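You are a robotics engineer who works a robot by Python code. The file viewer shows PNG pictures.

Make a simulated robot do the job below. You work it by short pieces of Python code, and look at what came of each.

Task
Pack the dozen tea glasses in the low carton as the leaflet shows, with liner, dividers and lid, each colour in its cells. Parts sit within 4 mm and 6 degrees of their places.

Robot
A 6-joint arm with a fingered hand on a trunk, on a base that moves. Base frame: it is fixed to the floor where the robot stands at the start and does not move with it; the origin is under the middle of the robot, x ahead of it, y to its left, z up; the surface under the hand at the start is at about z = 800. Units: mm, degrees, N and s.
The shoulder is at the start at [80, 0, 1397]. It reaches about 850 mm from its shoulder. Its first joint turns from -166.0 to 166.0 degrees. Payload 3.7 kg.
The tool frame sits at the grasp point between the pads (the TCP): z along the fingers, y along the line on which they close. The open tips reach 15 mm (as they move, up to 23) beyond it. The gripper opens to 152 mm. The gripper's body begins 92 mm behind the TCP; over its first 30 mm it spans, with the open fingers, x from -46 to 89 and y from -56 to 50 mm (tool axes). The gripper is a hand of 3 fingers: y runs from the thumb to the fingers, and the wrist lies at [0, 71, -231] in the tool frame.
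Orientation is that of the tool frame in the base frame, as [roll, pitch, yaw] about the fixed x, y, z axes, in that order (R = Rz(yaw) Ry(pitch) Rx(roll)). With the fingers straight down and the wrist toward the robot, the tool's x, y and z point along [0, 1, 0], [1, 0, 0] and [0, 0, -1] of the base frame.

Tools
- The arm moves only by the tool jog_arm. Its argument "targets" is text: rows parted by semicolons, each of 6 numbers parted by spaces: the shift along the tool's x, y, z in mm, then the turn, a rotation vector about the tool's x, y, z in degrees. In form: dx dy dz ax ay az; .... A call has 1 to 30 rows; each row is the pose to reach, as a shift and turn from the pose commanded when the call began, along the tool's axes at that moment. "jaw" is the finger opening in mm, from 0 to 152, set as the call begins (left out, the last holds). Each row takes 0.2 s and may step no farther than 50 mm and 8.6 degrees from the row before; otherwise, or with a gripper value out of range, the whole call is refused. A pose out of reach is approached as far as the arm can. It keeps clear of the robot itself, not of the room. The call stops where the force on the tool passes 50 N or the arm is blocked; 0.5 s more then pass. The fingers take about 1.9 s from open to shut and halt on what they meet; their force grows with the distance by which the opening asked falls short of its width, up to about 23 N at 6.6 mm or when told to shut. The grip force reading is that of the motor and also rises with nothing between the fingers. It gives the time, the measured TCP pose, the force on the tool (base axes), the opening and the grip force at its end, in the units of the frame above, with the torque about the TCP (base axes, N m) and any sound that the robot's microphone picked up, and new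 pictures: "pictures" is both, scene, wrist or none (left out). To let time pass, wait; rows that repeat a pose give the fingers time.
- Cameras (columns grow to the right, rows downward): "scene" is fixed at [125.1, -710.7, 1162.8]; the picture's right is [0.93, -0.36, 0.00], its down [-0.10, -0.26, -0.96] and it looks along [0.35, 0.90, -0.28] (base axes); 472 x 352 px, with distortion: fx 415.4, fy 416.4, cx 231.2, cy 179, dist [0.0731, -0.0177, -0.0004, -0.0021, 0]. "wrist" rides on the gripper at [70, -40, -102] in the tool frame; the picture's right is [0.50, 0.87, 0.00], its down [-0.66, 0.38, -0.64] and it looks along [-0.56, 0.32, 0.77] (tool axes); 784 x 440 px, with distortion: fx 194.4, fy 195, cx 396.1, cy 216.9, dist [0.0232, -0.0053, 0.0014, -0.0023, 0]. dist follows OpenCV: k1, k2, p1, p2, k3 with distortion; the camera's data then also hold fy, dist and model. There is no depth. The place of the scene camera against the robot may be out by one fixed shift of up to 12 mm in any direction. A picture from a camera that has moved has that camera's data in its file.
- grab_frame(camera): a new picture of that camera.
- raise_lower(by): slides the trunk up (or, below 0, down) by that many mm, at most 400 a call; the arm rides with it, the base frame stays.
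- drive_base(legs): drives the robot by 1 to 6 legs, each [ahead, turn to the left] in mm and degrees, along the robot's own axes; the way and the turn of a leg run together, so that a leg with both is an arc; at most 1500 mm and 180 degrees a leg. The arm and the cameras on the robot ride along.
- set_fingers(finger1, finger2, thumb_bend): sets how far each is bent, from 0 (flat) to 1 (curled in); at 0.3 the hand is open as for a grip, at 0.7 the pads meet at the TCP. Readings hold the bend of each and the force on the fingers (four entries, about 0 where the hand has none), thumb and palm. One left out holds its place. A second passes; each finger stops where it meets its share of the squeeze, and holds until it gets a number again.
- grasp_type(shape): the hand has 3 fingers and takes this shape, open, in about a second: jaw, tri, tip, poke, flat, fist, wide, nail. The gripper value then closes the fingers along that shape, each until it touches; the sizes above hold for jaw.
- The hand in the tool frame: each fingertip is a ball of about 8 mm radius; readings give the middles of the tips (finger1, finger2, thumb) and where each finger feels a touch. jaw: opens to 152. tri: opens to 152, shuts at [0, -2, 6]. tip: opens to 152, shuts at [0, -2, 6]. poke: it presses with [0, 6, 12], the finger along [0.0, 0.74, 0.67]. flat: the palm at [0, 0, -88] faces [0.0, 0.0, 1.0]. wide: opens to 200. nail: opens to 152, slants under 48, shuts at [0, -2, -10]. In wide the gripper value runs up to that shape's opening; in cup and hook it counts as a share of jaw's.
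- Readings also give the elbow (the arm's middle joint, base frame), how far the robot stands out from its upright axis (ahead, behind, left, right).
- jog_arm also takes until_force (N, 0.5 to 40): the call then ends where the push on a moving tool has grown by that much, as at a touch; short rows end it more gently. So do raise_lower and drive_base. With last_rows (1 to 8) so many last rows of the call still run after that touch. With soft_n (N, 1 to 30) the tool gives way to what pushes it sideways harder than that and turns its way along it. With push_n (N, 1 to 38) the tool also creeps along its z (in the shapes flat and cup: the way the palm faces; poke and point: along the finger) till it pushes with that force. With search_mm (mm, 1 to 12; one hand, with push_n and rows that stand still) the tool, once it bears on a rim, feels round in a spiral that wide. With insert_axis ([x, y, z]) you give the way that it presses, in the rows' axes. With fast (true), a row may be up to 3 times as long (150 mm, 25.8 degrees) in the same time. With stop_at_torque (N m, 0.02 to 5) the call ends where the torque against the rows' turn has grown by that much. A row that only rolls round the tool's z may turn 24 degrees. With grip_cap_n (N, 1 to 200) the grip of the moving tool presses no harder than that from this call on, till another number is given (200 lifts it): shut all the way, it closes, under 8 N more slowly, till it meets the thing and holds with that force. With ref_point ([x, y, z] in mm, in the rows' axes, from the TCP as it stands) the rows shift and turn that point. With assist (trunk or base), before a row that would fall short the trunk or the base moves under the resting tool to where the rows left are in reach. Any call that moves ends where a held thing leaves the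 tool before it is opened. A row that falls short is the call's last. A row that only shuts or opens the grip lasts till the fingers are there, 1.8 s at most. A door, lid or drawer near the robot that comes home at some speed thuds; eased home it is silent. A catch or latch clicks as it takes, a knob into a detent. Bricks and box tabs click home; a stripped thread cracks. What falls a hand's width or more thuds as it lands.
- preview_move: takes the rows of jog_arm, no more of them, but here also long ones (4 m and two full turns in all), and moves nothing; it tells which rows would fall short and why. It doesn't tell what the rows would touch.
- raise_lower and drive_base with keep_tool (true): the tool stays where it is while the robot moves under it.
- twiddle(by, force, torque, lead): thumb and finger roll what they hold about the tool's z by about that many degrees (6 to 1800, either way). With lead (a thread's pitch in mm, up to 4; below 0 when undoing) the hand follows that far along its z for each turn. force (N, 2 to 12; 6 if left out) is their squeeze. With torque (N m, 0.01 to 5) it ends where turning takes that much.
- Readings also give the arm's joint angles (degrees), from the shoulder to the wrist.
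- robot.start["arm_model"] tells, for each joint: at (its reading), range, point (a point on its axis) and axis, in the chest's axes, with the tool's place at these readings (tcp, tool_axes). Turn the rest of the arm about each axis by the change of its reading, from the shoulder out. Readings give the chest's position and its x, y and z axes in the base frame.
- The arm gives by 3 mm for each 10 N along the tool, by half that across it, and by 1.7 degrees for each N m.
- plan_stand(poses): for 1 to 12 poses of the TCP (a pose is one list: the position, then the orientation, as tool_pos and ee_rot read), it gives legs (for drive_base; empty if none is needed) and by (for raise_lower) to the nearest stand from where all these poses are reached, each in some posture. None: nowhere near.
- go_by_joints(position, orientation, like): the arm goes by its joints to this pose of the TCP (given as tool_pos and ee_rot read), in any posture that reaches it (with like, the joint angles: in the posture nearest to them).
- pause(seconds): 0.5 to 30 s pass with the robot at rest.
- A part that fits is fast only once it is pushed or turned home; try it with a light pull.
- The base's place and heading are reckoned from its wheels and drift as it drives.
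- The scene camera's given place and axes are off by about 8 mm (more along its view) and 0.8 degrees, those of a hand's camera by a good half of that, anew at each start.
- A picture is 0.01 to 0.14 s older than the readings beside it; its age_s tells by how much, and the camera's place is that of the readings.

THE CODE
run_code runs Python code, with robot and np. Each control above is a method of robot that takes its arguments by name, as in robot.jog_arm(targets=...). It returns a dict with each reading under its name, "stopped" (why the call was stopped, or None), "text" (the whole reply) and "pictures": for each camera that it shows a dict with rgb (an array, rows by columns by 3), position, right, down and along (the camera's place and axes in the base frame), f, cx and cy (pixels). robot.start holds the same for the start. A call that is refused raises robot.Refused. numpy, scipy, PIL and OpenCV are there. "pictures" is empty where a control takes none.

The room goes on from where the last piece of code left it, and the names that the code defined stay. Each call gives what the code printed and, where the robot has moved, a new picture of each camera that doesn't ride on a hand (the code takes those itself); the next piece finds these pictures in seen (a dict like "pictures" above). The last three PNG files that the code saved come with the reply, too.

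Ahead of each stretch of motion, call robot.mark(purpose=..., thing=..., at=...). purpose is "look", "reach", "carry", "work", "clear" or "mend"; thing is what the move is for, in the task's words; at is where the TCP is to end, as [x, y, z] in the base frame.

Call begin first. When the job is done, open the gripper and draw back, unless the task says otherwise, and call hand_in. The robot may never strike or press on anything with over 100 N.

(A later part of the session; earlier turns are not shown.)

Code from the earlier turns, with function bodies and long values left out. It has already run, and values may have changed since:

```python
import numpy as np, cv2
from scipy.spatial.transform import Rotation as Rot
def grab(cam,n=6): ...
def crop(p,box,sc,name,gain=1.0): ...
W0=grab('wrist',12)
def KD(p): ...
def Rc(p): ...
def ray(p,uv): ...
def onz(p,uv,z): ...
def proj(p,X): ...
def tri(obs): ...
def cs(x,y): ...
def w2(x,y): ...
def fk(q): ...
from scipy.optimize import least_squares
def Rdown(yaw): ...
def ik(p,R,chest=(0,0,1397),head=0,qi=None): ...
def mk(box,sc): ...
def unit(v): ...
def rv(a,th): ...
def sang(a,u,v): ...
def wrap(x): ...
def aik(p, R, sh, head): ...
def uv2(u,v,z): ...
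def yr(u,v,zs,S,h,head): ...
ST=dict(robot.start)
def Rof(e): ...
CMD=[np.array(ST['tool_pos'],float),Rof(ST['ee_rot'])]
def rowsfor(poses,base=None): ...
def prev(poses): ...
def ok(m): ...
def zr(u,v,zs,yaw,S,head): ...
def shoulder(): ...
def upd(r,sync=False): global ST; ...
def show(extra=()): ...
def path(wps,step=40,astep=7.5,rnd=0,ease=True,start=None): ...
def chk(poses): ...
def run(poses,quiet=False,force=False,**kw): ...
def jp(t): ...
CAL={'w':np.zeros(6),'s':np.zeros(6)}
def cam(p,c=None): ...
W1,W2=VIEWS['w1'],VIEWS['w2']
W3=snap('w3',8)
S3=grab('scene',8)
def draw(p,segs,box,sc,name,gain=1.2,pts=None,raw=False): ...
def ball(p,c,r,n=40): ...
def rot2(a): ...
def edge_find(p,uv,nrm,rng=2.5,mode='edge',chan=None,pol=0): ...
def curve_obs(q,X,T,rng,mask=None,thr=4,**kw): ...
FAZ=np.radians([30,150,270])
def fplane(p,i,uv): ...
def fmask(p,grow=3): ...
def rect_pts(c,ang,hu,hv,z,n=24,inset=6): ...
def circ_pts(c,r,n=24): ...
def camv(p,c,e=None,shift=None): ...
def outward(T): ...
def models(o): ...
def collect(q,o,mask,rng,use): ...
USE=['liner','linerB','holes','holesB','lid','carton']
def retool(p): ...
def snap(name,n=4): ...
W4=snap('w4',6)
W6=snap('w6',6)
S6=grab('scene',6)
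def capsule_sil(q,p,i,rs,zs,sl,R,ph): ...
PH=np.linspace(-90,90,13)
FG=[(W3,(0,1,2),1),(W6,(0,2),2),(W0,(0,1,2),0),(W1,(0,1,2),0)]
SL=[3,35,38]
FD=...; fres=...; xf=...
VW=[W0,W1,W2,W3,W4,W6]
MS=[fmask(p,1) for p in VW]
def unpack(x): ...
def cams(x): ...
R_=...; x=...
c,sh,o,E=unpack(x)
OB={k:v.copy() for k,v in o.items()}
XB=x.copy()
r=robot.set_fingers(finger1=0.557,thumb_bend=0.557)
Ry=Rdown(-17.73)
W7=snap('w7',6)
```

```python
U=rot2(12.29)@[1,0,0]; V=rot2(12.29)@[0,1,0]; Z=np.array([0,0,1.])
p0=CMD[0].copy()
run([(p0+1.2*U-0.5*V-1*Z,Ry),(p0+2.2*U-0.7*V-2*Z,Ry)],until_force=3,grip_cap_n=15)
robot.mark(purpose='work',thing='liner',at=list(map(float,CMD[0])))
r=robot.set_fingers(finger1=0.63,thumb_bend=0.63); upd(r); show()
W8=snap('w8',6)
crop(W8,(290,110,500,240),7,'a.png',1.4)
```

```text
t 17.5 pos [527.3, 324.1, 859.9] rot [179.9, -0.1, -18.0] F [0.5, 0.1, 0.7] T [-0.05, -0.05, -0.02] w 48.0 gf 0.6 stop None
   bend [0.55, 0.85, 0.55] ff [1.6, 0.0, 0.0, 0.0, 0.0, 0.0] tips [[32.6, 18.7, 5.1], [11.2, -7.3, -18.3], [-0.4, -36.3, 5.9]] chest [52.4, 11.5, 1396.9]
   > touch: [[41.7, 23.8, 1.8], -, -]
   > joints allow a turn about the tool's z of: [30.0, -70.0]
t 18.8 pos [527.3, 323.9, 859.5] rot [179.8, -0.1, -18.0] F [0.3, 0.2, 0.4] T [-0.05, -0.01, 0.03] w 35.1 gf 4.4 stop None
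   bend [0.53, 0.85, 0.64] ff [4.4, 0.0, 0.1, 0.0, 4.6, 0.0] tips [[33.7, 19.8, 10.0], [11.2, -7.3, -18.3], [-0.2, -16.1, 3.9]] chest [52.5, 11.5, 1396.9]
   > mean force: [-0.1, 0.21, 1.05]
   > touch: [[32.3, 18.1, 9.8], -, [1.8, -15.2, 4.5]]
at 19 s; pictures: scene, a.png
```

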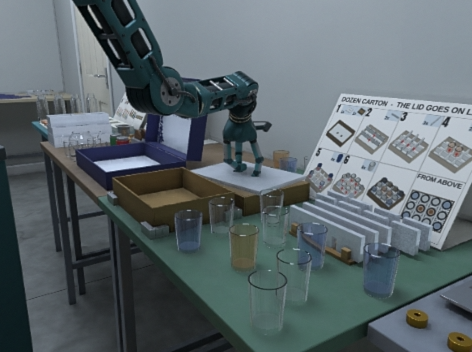

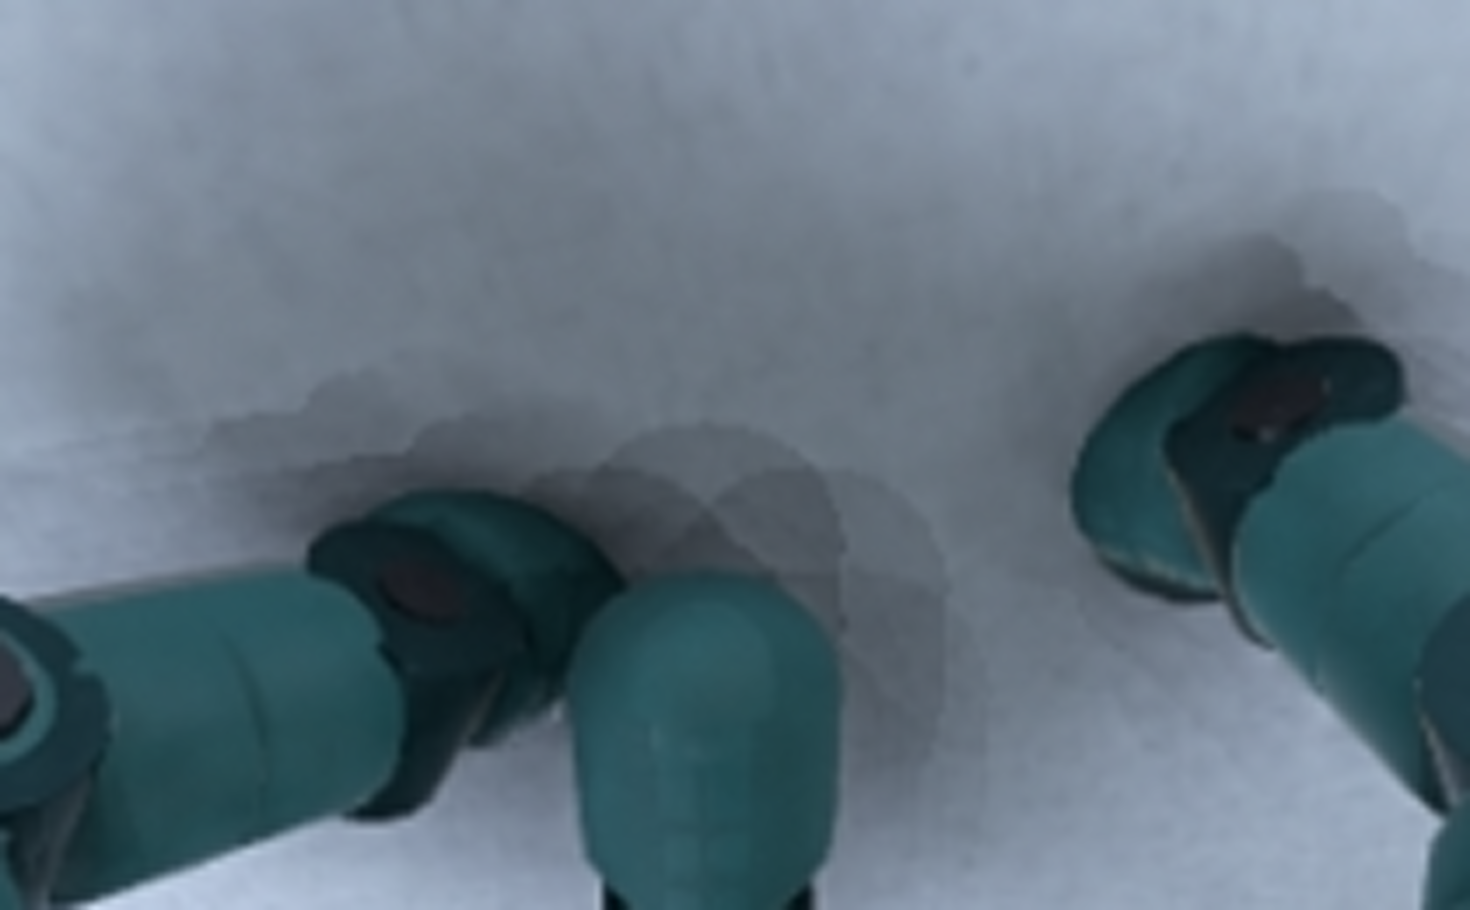

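```python
S8=grab('scene',8)
crop(S8,(170,120,330,215),9,'a.png',1.3)
crop(S6,(170,120,330,215),9,'b.png',1.3)
crop(W8,(0,0,784,440),2,'c.png',1.2)
```

```text
at 19 s; pictures: a.png, b.png, c.png
```

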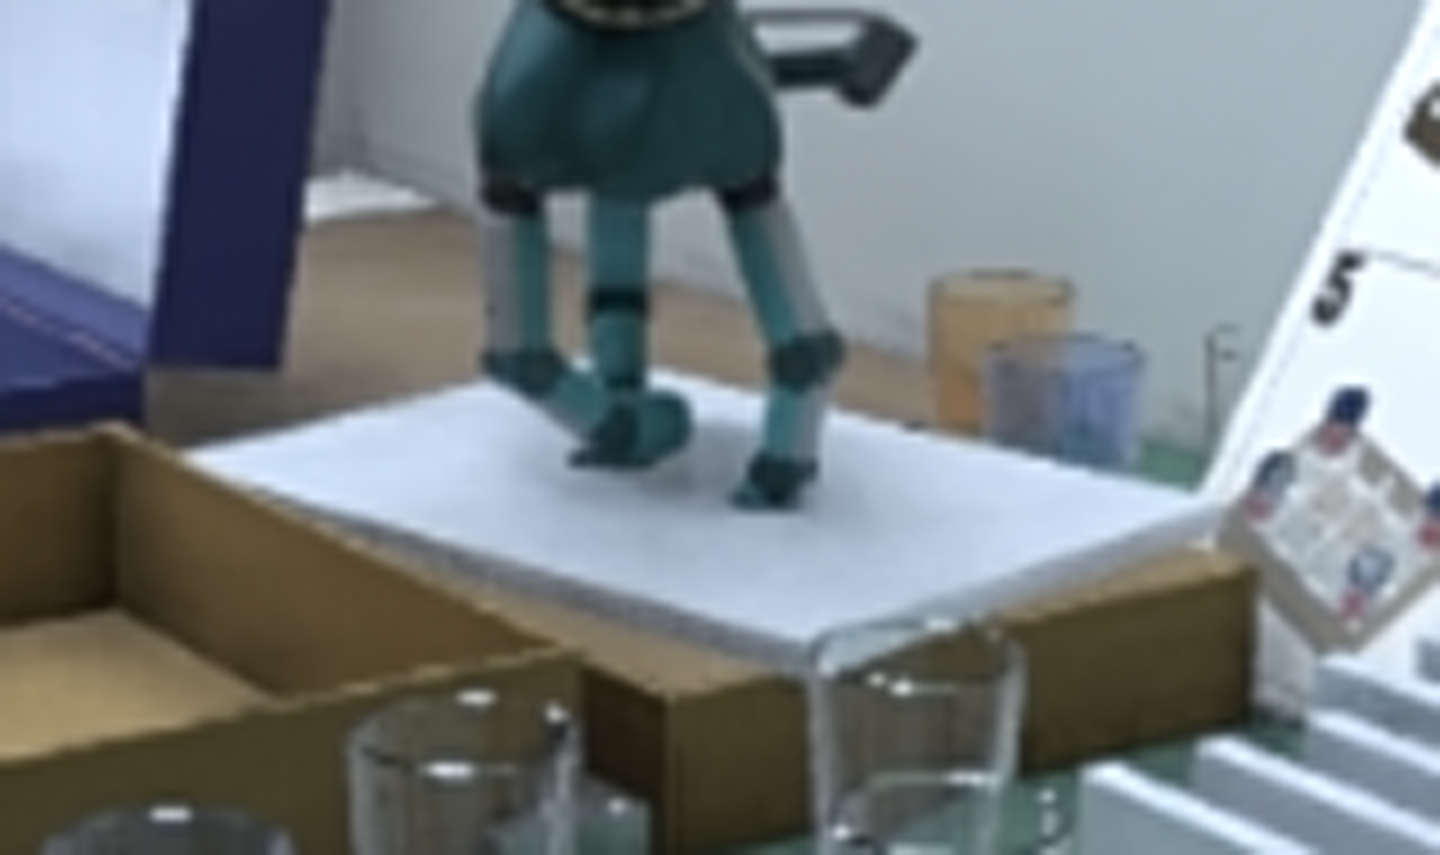

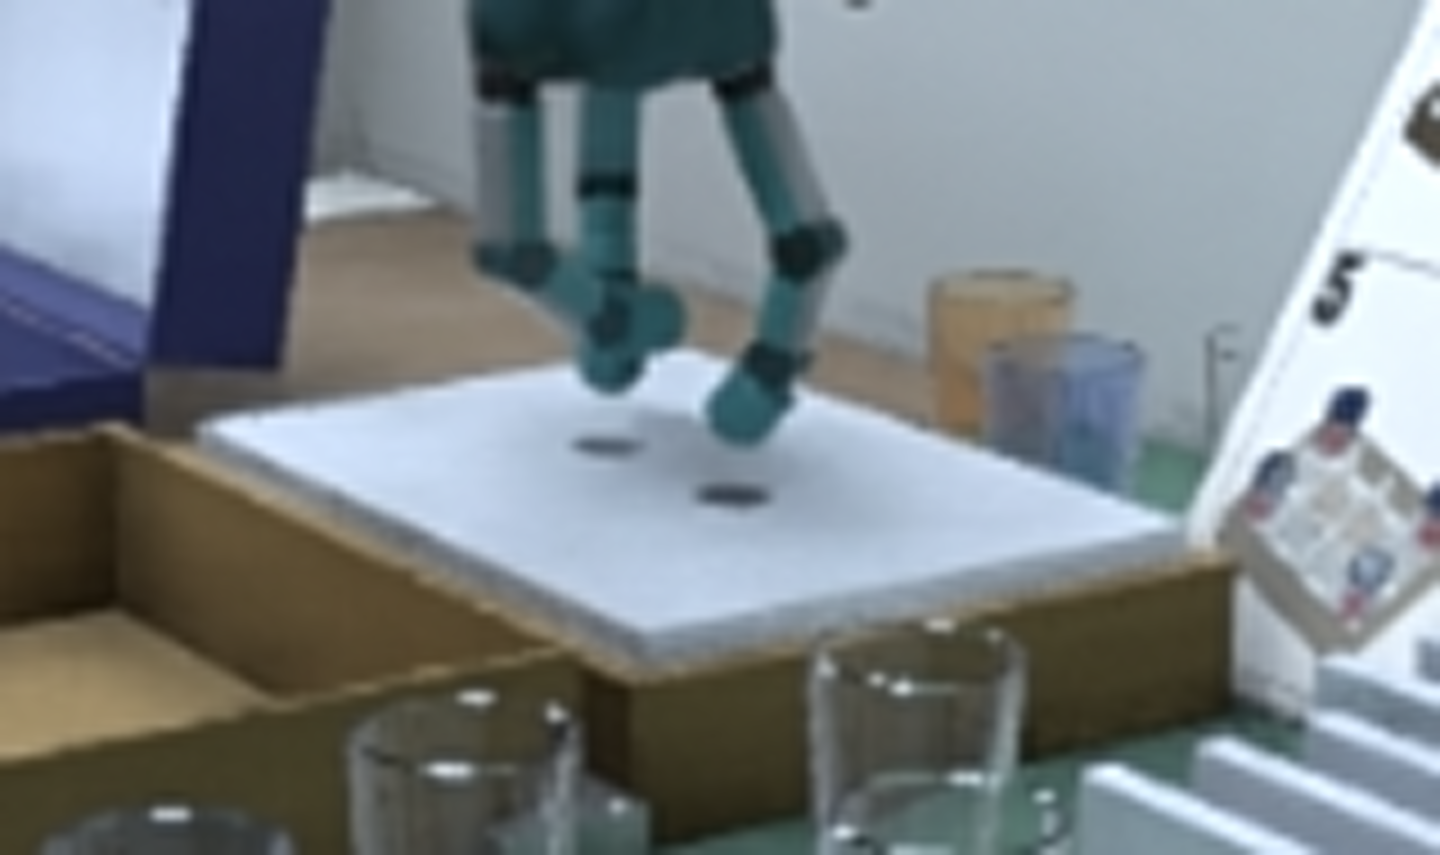

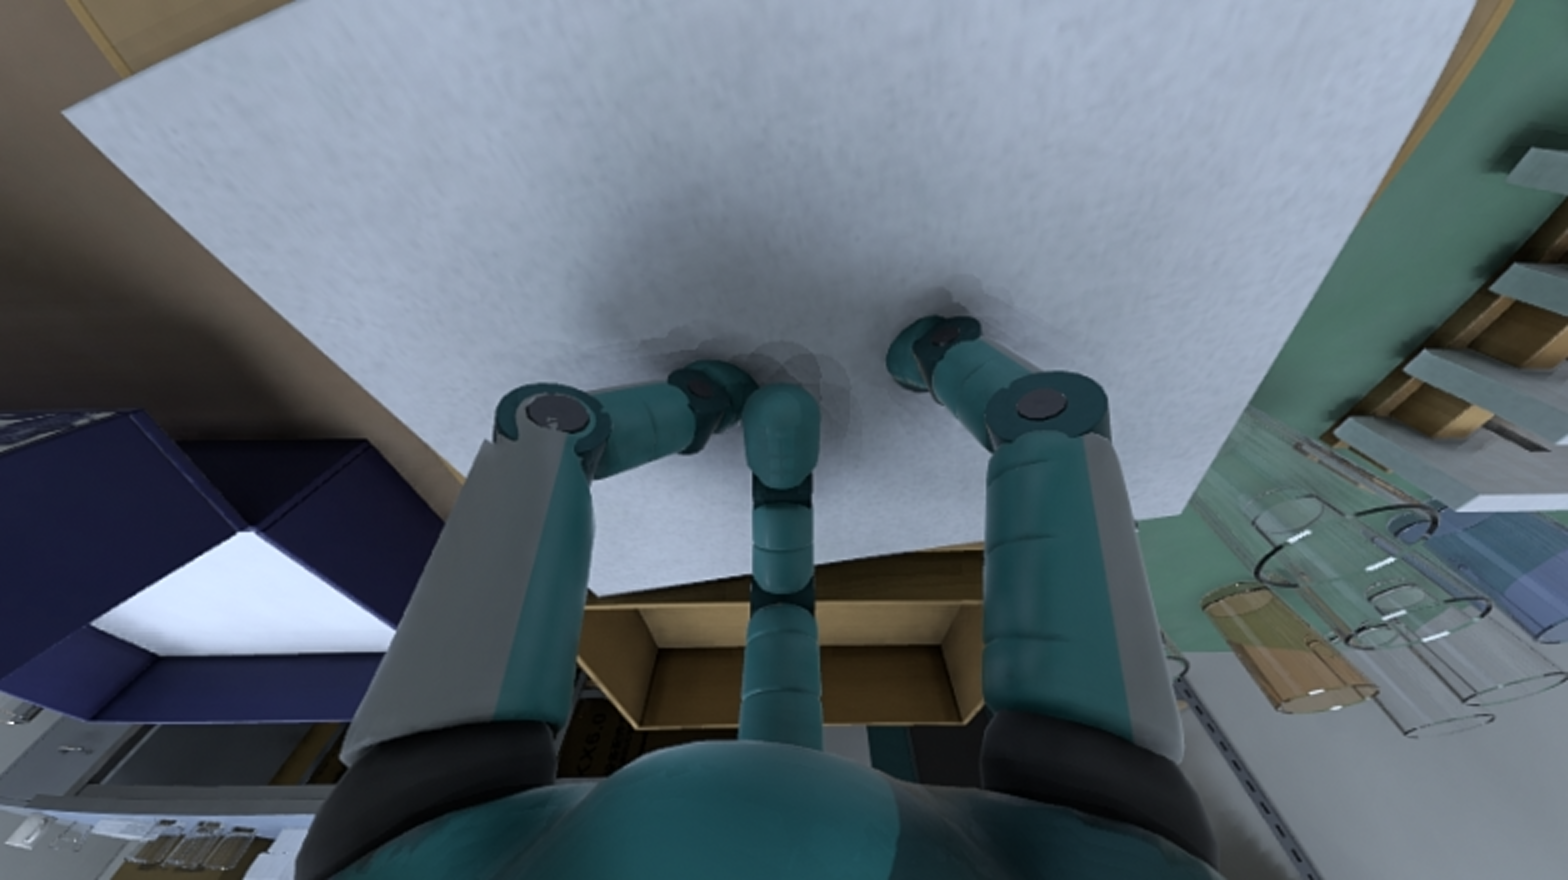

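```python
robot.mark(purpose='carry',thing='liner',at=[305,267,830])
p0=CMD[0].copy()
run([(p0+dz*Z,Ry) for dz in (3,8,15,24,34,42,45)])
W9=snap('w9',6); S9=grab('scene',8)
crop(S9,(170,110,330,215),9,'a.png',1.3)
crop(W9,(0,0,784,440),2,'c.png',1.2)
```

```text
t 20.7 pos [527.6, 322.6, 904.4] rot [179.9, -0.1, -18.0] F [0.5, -0.7, -0.2] T [0.01, 0.01, 0.0] w 35.3 gf 4.1 stop None
   bend [0.53, 0.85, 0.64] ff [4.5, 0.0, 0.0, 0.1, 4.4, 0.0] tips [[33.2, 19.0, 10.5], [11.2, -7.3, -18.3], [-0.1, -17.8, 5.1]] chest [52.8, 11.5, 1396.9]
   > touch: [[31.5, 17.4, 10.8], -, [2.2, -16.0, 6.1]]
   > joints allow a turn about the tool's z of: [30.0, -100.0]
at 21 s; pictures: scene, a.png, c.png
```

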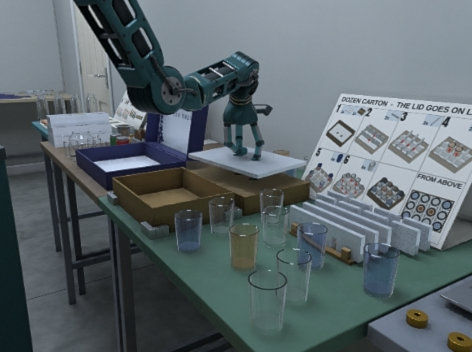

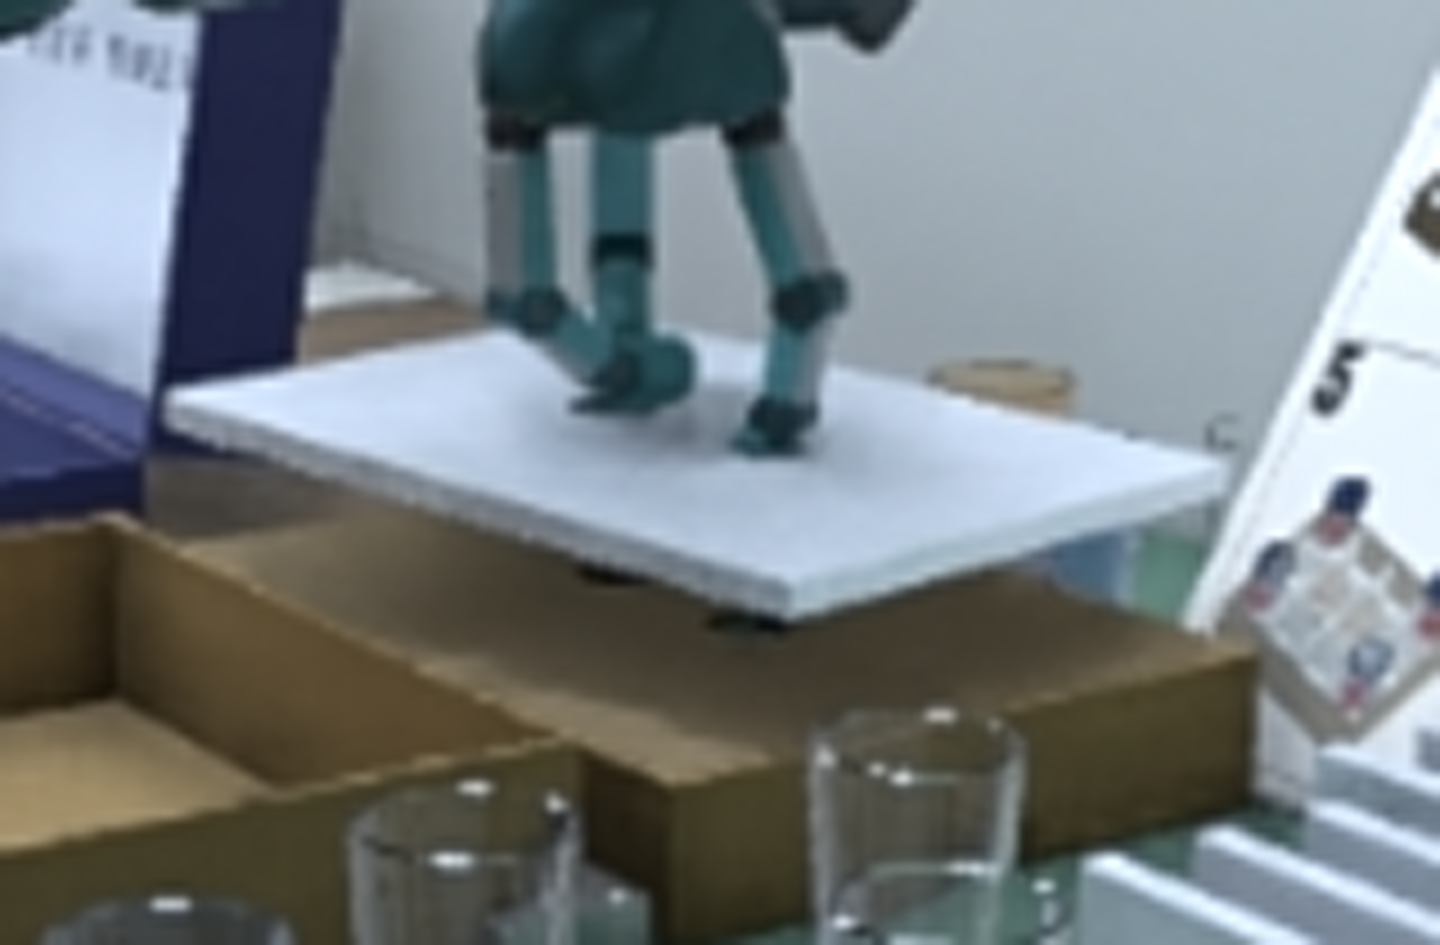

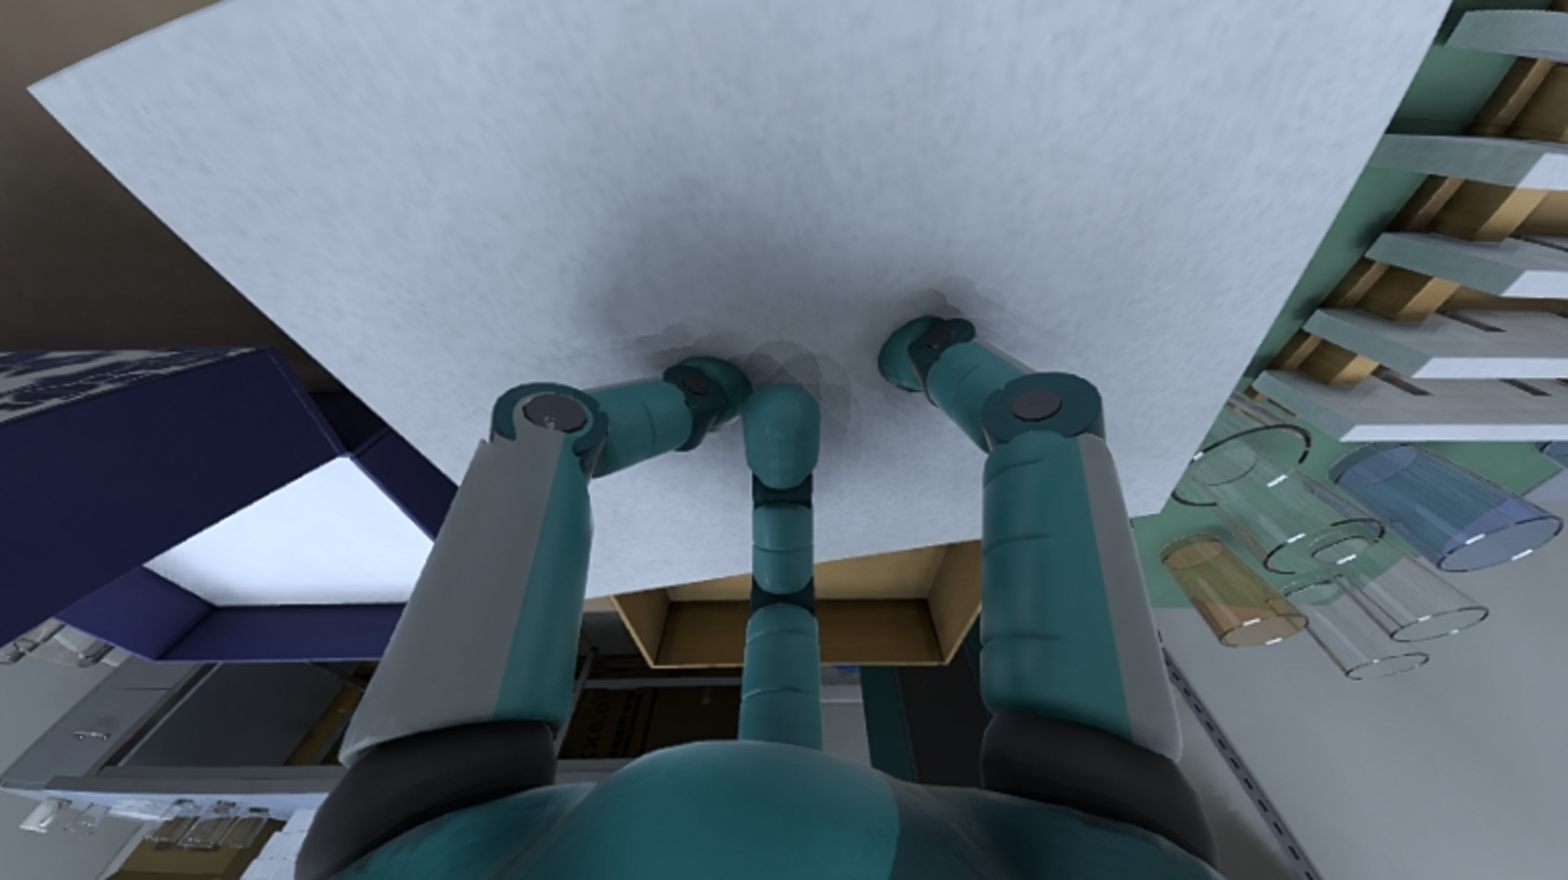

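```python
def fit(build,x0,views,rngs=(6,3,1.5,1.2),prior=None,sig=0.3,verbose=True,masks=None):
    """build(x,p) -> list of (X,T,kw,sel(optional fn of q)); generic edge fit"""
    x=np.array(x0,float); qs=[cam(p) for p in views]; ms=masks or [fmask(p,1) if p['f']<300 else None for p in views]
    for rng in rngs:
        D=[]
        for p,q,m in zip(views,qs,ms):
            ob=[]
            for j,(X,T,kw,sel) in enumerate(build(x,q)):
                idx=np.where(sel)[0] if sel is not None else np.arange(len(X))
                if len(idx)==0: continue
                i,uv,n=curve_obs(q,X[idx],T[idx],rng,m,**kw)
                if len(i): ob.append((j,idx[i],uv,n))
            D.append(ob)
        def f(x):
            r=[]
            for q,ob in zip(qs,D):
                B=build(x,q)
                for j,i,uv,n in ob:
                    e=((proj(q,B[j][0][i])-uv)*n).sum(1)/sig; r.append(e/np.sqrt(np.sqrt(1+e*e/2)))
            if prior is not None: r.append((x-np.array(x0))/np.array(prior))
            return np.concatenate(r)
        R_=least_squares(f,x); x=R_.x
    sd=np.sqrt(np.diag(np.linalg.pinv(R_.jac.T@R_.jac)))
    if verbose: print('fit',x,'sd',sd,'n',len(R_.fun),'rms',round(float(np.sqrt(np.mean(R_.fun**2))),2))
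    fit.last=(build,x,qs,D); return x
def showfit(k,box,sc,name,gain=1.3):
    build,x,qs,D=fit.last; B=build(x,qs[k])
    draw(qs[k],[b[0] for b in B],box,sc,name,gain,pts=np.vstack([d[2] for d in D[k]]) if D[k] else None,raw=True)
LHU,LHV=OB['liner'][3:5]
def plate(x,hu,hv,dz=0,n=30):
    R=rot2(x[3])@Rot.from_rotvec(np.radians([x[4],x[5],0])).as_matrix()
    X,T,s=rect_pts((0,0),0,hu,hv,dz,n); return X@R.T+x[:3],T@R.T,s
def b_liner(x,q):
    X,T,s=plate(x,LHU,LHV); d=q['position']-X; d/=np.linalg.norm(d,axis=1)[:,None]
    return [(X,T,dict(chan=[0,0,1],thr=6),(outward(T)*d).sum(1)<0)]
q=cam(W9); print(onz(q,[w2(27,89),w2(1163,513)],903))
cs_=onz(q,[w2(27,89),w2(1163,513)],903); c=cs_.mean(0); dg=cs_[0]-cs_[1]; ang=np.degrees(np.arctan2(dg[1],dg[0])-np.arctan2(LHV,LHU)); print(c,ang,np.linalg.norm(dg)/2,np.hypot(LHU,LHV))
xl=fit(b_liner,[*c,ang,0,0],[W9],rngs=(10,6,3,1.5))
showfit(0,(0,0,784,440),2,'a.png')
draw(S9,[plate(xl,LHU,LHV)[0]],(170,110,330,215),9,'b.png')
```

```text
[[577.26 480.12 903.  ]
 [511.29 161.74 903.  ]]
[544.28 320.93 903.  ] 24.78151092835334 162.57024563031365 162.1922102157864
fit [543.32 316.81 903.44  24.     1.49   0.06] sd [0.1  0.22 0.04 0.05 0.07 0.04] n 53 rms 0.41
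at 21 s; pictures: a.png, b.png
```

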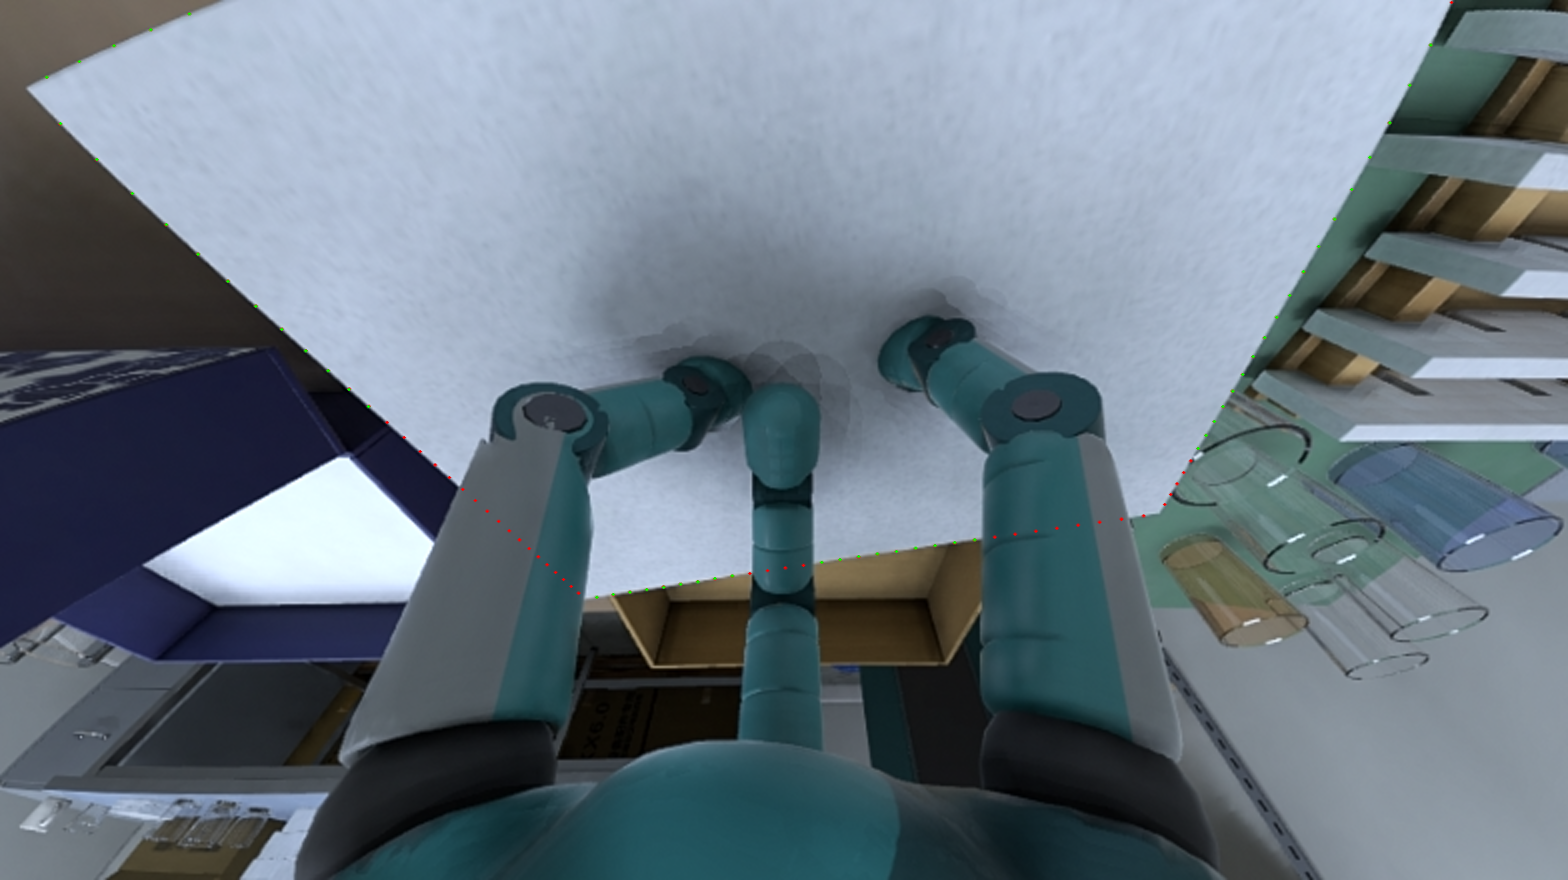

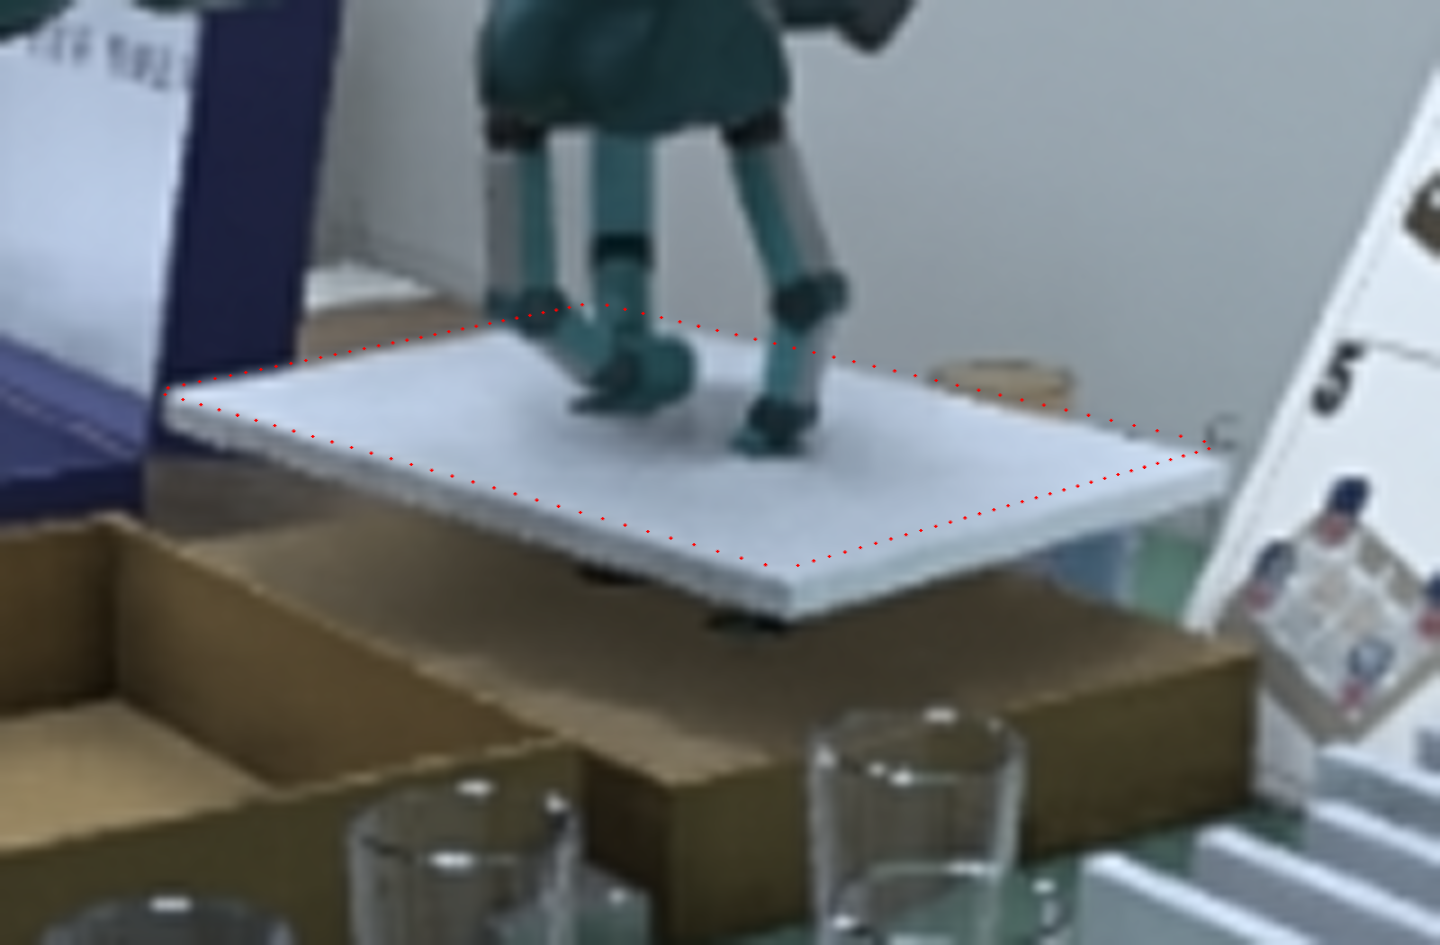

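```python
def Rplate(x): return rot2(x[3])@Rot.from_rotvec(np.radians([x[4],x[5],0])).as_matrix()
def inhand(p,x): return p['tR'].T@(x[:3]-p['tp']), p['tR'].T@Rplate(x)
def hand_for(H,pos,R):
    Rt=R@H[1].T; return np.array(pos)-Rt@H[0],Rt
HL=inhand(W9,xl); print(HL)
CA=OB['carton'].copy()
for z in (905,880,850,815):
    p,R=hand_for(HL,[CA[0],CA[1],z],rot2(CA[2])); sh,hd=shoulder()
    for dh in (0,-40,40):
        q,m=aik(p,R,sh+[0,0,dh],hd); print(z,dh,p,Rot.from_matrix(R).as_euler('xyz',degrees=True),{k:round(float(v),1) for k,v in m.items()})
print(ST['joint angles'],aik(ST['tool_pos'],Rof(ST['ee_rot']),*shoulder())[0])
# scene camera from known edges
def scene_cal(S,c0,objs):
    c=c0.copy()
    for rng in (2.5,1.5,1.2):
        q=cam(S,c); D=[]
        for X,T,kw in objs:
            i,uv,n=curve_obs(q,X,T,rng,None,**kw); D.append((X[i],uv,n))
        def f(c):
            q=cam(S,c); e=np.concatenate([((proj(q,X)-uv)*n).sum(1)/0.3 for X,uv,n in D])
            return np.r_[e/np.sqrt(np.sqrt(1+e*e/2)),(c[:3]-c0[:3])/0.3,(c[3:]-c0[3:])/5]
        R_=least_squares(f,c); c=R_.x
    print(c,len(R_.fun),np.sqrt(np.mean(R_.fun**2))); return c,D
M=models(OB); X,T,s=rect_pts(OB['liner'][:2],*OB['liner'][2:6]); sel=(s==1)|(s==2)
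objs=[(X[sel],T[sel],dict(chan=[0,0,1],thr=10)),(*M['carton'],dict(mode='ridge',chan=[1,0,0],pol=1,thr=4))]
X,T,s=rect_pts(OB['liner'][:2],*OB['liner'][2:5],OB['lid'][5]); sel=(s==0)|(s==3); objs.append((X[sel],T[sel],dict(chan=[-1,0,1],thr=6)))
c,D=scene_cal(S3,CAL['s'],objs)
draw(cam(S3,c),[o[0] for o in objs],(100,145,320,240),7,'a.png',pts=np.vstack([d[1] for d in D]),raw=True)
```

```text
(array([16.74,  0.64,  0.99]), array([[ 0.74, -0.67,  0.02],
       [-0.67, -0.74,  0.02],
       [ 0.  , -0.03, -1.  ]]))
905 0 [309.18 280.02 905.65] [178.83  -1.14 -29.72] {'reach': 259.2, 'q6': 37.5, 'q7': 1.5, 'col': 103.1, 'q4': 22.0, 'rho': 232.0}
905 -40 [309.18 280.02 905.65] [178.83  -1.14 -29.72] {'reach': 287.9, 'q6': 28.0, 'q7': 0.6, 'col': 118.8, 'q4': 15.3, 'rho': 232.0}
905 40 [309.18 280.02 905.65] [178.83  -1.14 -29.72] {'reach': 228.5, 'q6': 46.6, 'q7': 2.4, 'col': 94.0, 'q4': 29.4, 'rho': 232.0}
880 0 [309.18 280.02 880.65] [178.83  -1.14 -29.72] {'reach': 240.2, 'q6': 43.2, 'q7': 2.0, 'col': 96.7, 'q4': 26.6, 'rho': 232.0}
880 -40 [309.18 280.02 880.65] [178.83  -1.14 -29.72] {'reach': 270.2, 'q6': 34.0, 'q7': 1.2, 'col': 108.2, 'q4': 19.4, 'rho': 232.0}
880 40 [309.18 280.02 880.65] [178.83  -1.14 -29.72] {'reach': 208.4, 'q6': 52.0, 'q7': 3.0, 'col': 91.4, 'q4': 34.5, 'rho': 232.0}
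850 0 [309.18 280.02 850.65] [178.83  -1.14 -29.72] {'reach': 216.5, 'q6': 49.9, 'q7': 2.8, 'col': 92.2, 'q4': 32.4, 'rho': 232.0}
850 -40 [309.18 280.02 850.65] [178.83  -1.14 -29.72] {'reach': 247.9, 'q6': 40.9, 'q7': 1.8, 'col': 99.0, 'q4': 24.7, 'rho': 232.0}
850 40 [309.18 280.02 850.65] [178.83  -1.14 -29.72] {'reach': 183.6, 'q6': 58.5, 'q7': 3.8, 'col': 91.2, 'q4': 41.0, 'rho': 232.0}
815 0 [309.18 280.02 815.65] [178.83  -1.14 -29.72] {'reach': 187.8, 'q6': 57.4, 'q7': 3.7, 'col': 91.0, 'q4': 39.8, 'rho': 232.0}
815 -40 [309.18 280.02 815.65] [178.83  -1.14 -29.72] {'reach': 220.5, 'q6': 48.8, 'q7': 2.6, 'col': 92.7, 'q4': 31.4, 'rho': 232.0}
815 40 [309.18 280.02 815.65] [178.83  -1.14 -29.72] {'reach': 154.0, 'q6': 66.0, 'q7': 4.9, 'col': 94.8, 'q4': 49.2, 'rho': 232.0}
[-3.5, 24.6, 0.0, 80.4, 26.9, -75.1, 137.0] [ -3.46  24.37   0.    80.78  26.87 -75.4  136.99]
[-0.18  0.84  0.29 -3.01  1.85 13.85] 198 0.7009152342324126
at 21 s; pictures: a.png
```

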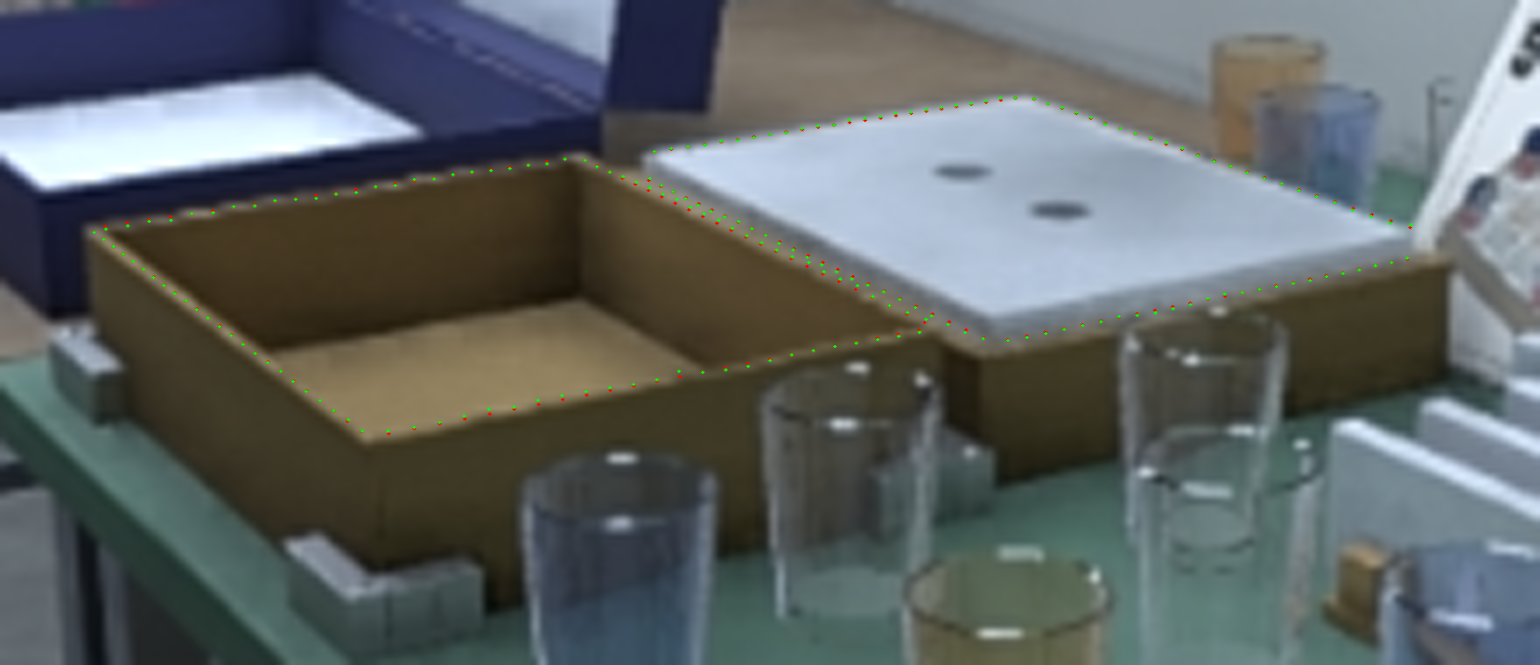

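```python
CAL['s']=c.copy()
U=rot2(CA[2])@[1,0,0]; V=rot2(CA[2])@[0,1,0]; C0=np.array([CA[0],CA[1],0])
def off(): return np.array(ST['tool_pos'])-CMD[0]
print(off())
tg=hand_for(HL,C0+70*U+886*Z,rot2(CA[2]))
print(robot.preview_move(targets=rowsfor([tg,hand_for(HL,C0+880*Z,rot2(CA[2])),hand_for(HL,C0+815*Z,rot2(CA[2]))]))['text'])
run(path([tg],step=25))
W10=snap('w10',6); S10=grab('scene',8)
pl=W10['tp']+W10['tR']@HL[0]; Rl=W10['tR']@HL[1]
xl=fit(b_liner,[*pl,np.degrees(np.arctan2(Rl[1,0],Rl[0,0])),0,0],[W10],rngs=(5,3,1.5)); print(inhand(W10,xl))
def b_carton(x,q):
    X,T,s=rect_pts(x[:2],x[2],CA[3],CA[4],x[3],60)
    sel=np.ones(len(X),bool) if b_carton.sel is None else b_carton.sel(X,s)
    return [(X,T,dict(mode='ridge',chan=[1,0,0],pol=1,thr=4),sel)]
b_carton.sel=lambda X,s:(X-C0)@U<-66
xc=fit(b_carton,[CA[0],CA[1],CA[2],CA[5]],[W10],rngs=(3,1.5,1.2),prior=[3,3,0.5,1])
showfit(0,(200,200,600,380),4,'a.png')
crop(W10,(0,0,784,440),2,'b.png',1.2)
```

```text
[-0.1  -2.18  0.9 ]
every row is in reach
fingertips at the last pose, as now bent (base frame): [[328.0, 247.0, 807.0], [322.0, 281.0, 834.0], [318.0, 296.0, 811.0]]
t 22.7 pos [376.4, 295.4, 888.6] rot [179.0, -1.2, -29.6] F [0.2, 0.1, -0.3] T [0.01, -0.03, -0.03] w 35.3 gf 4.3 stop None
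   bend [0.53, 0.85, 0.64] ff [4.5, 0.0, 0.0, 0.0, 4.5, 0.0] tips [[33.2, 19.0, 10.5], [11.2, -7.3, -18.3], [-0.1, -17.8, 5.1]] chest [52.6, 11.5, 1396.9]
   > touch: [[30.3, 16.8, 9.8], -, [2.5, -16.0, 6.6]]
   > joints allow a turn about the tool's z of: [0.0, -80.0]
fit [390.67 286.61 887.94  12.4    0.11  -0.02] sd [0.1  0.22 0.04 0.05 0.07 0.04] n 53 rms 0.37
(array([16.73,  0.58,  1.02]), array([[ 0.74, -0.67,  0.02],
       [-0.67, -0.74,  0.02],
       [ 0.  , -0.03, -1.  ]]))
fit [321.34 272.25  12.23 863.22] sd [1.65 0.59 0.1  0.81] n 50 rms 0.31
at 23 s; pictures: scene, a.png, b.png
```

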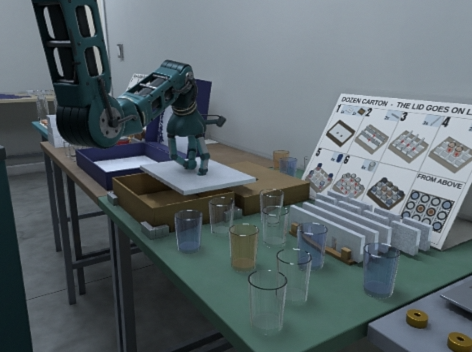

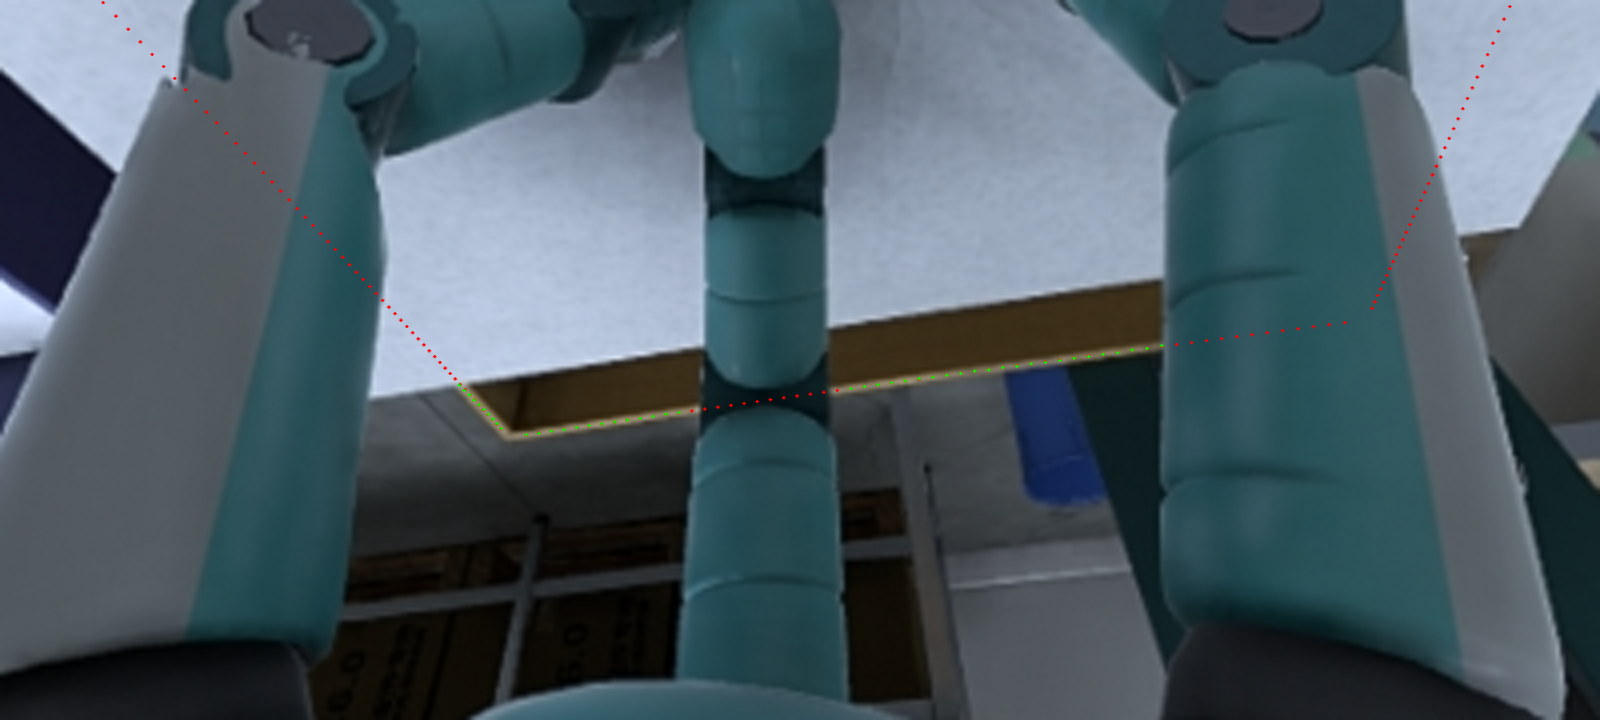

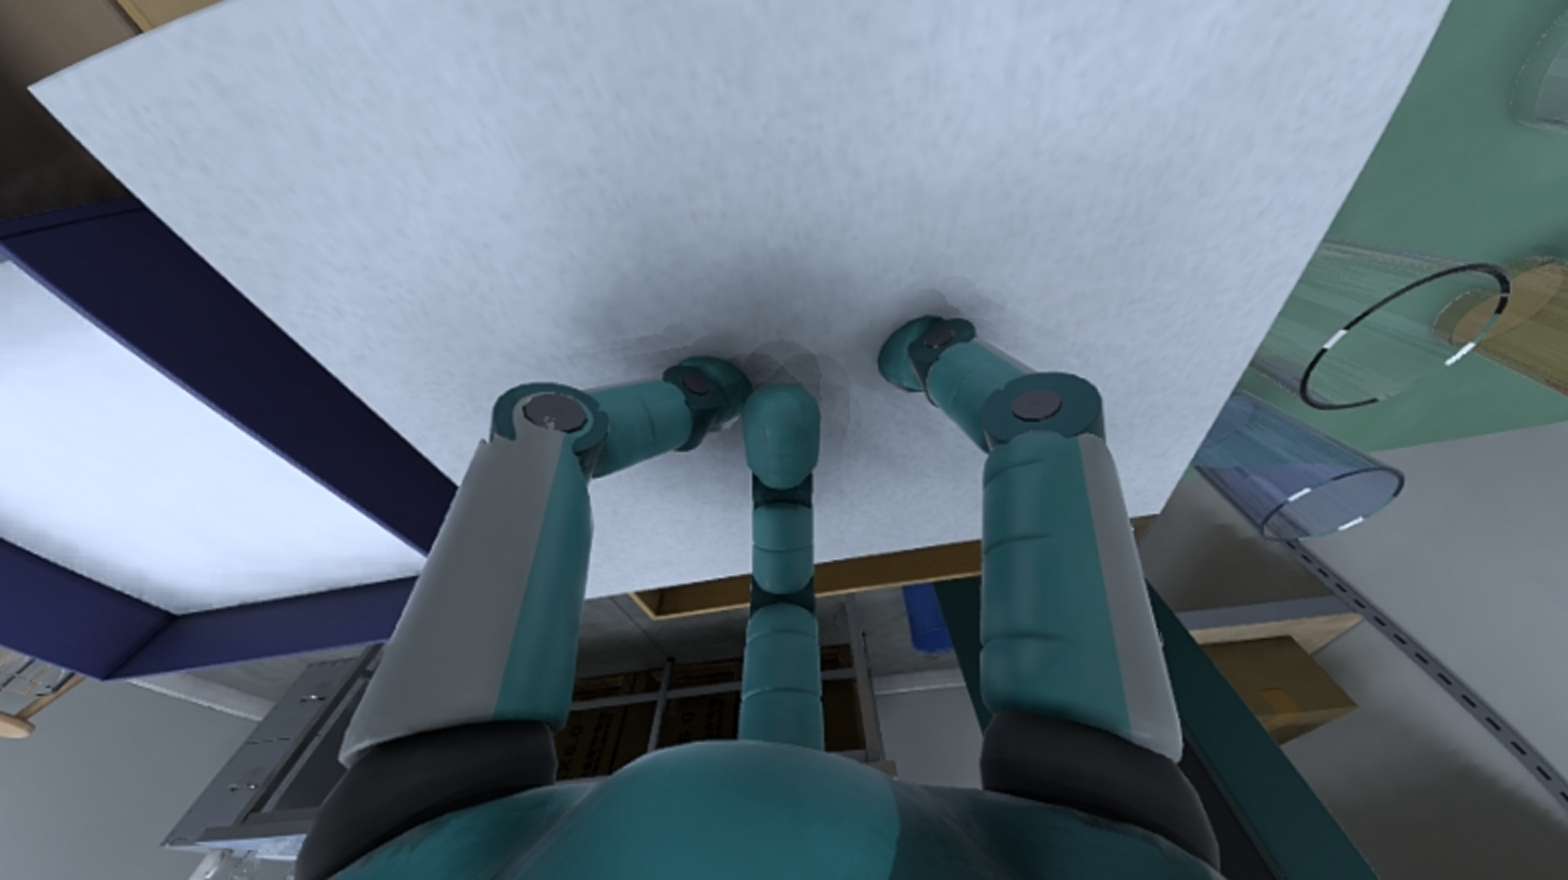

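```python
def b_liner_s(x,q):
    X,T,s=plate(x,LHU,LHV); Xb,Tb,sb_=plate(x,LHU,LHV,-10)
    return [(X,T,dict(chan=[0,1,0],thr=12),(s==1)|(s==2)),(Xb,Tb,dict(chan=[0,0,1],thr=12),(s==0)|(s==3))]
for S,W in ((S10,W10),(S9,W9)):
    pl=W['tp']+W['tR']@HL[0]; Rl=W['tR']@HL[1]; a=np.degrees(np.arctan2(Rl[1,0],Rl[0,0])); rv_=Rot.from_matrix(rot2(a).T@Rl).as_rotvec(degrees=True)
    x0=np.r_[pl,a,rv_[:2]]
    xs_=fit(b_liner_s,x0,[S],rngs=(2.5,1.5,1.2),prior=[3,3,0.7,0.2,0.2,0.2]); d=xs_-x0; print('du dv dz',d[:3]@U,d[:3]@V,d[2])
    if S is S10: showfit(0,(100,135,300,235),8,'a.png')
for W in (W3,W4,W6,W7,W8,W9):
    b_carton.sel=None if W in () else (lambda X,s: np.ones(len(X),bool))
    xc=fit(b_carton,[CA[0],CA[1],CA[2],CA[5]],[W],rngs=(2,1.2),prior=[3,3,0.5,2])
```

```text
fit [390.19 283.41 886.49  12.52   0.37   0.18] sd [0.45 1.55 0.45 0.13 0.06 0.08] n 112 rms 0.58
du dv dz -1.1100087036173292 -2.974178151625333 -1.4793004778209706
fit [541.72 314.96 902.98  23.98   1.81   0.1 ] sd [0.77 1.68 0.44 0.16 0.06 0.07] n 112 rms 0.5
du dv dz -1.9603604270843011 -1.4769306704281395 -0.45482783966701845
fit [323.61 271.3   12.33 862.59] sd [0.12 0.06 0.04 0.09] n 226 rms 0.41
fit [323.72 271.1   12.33 862.23] sd [0.13 0.06 0.04 0.1 ] n 210 rms 0.4
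fit [323.12 271.24  12.11 863.67] sd [0.13 0.06 0.04 0.06] n 182 rms 0.46
fit [321.91 270.96  12.09 864.4 ] sd [0.17 0.07 0.05 0.06] n 146 rms 0.53
fit [323.53 270.89  12.12 863.88] sd [0.18 0.09 0.08 0.07] n 98 rms 0.44
fit [323.23 269.95  12.21 863.64] sd [0.29 0.09 0.08 0.07] n 122 rms 0.46
at 23 s; pictures: a.png
```

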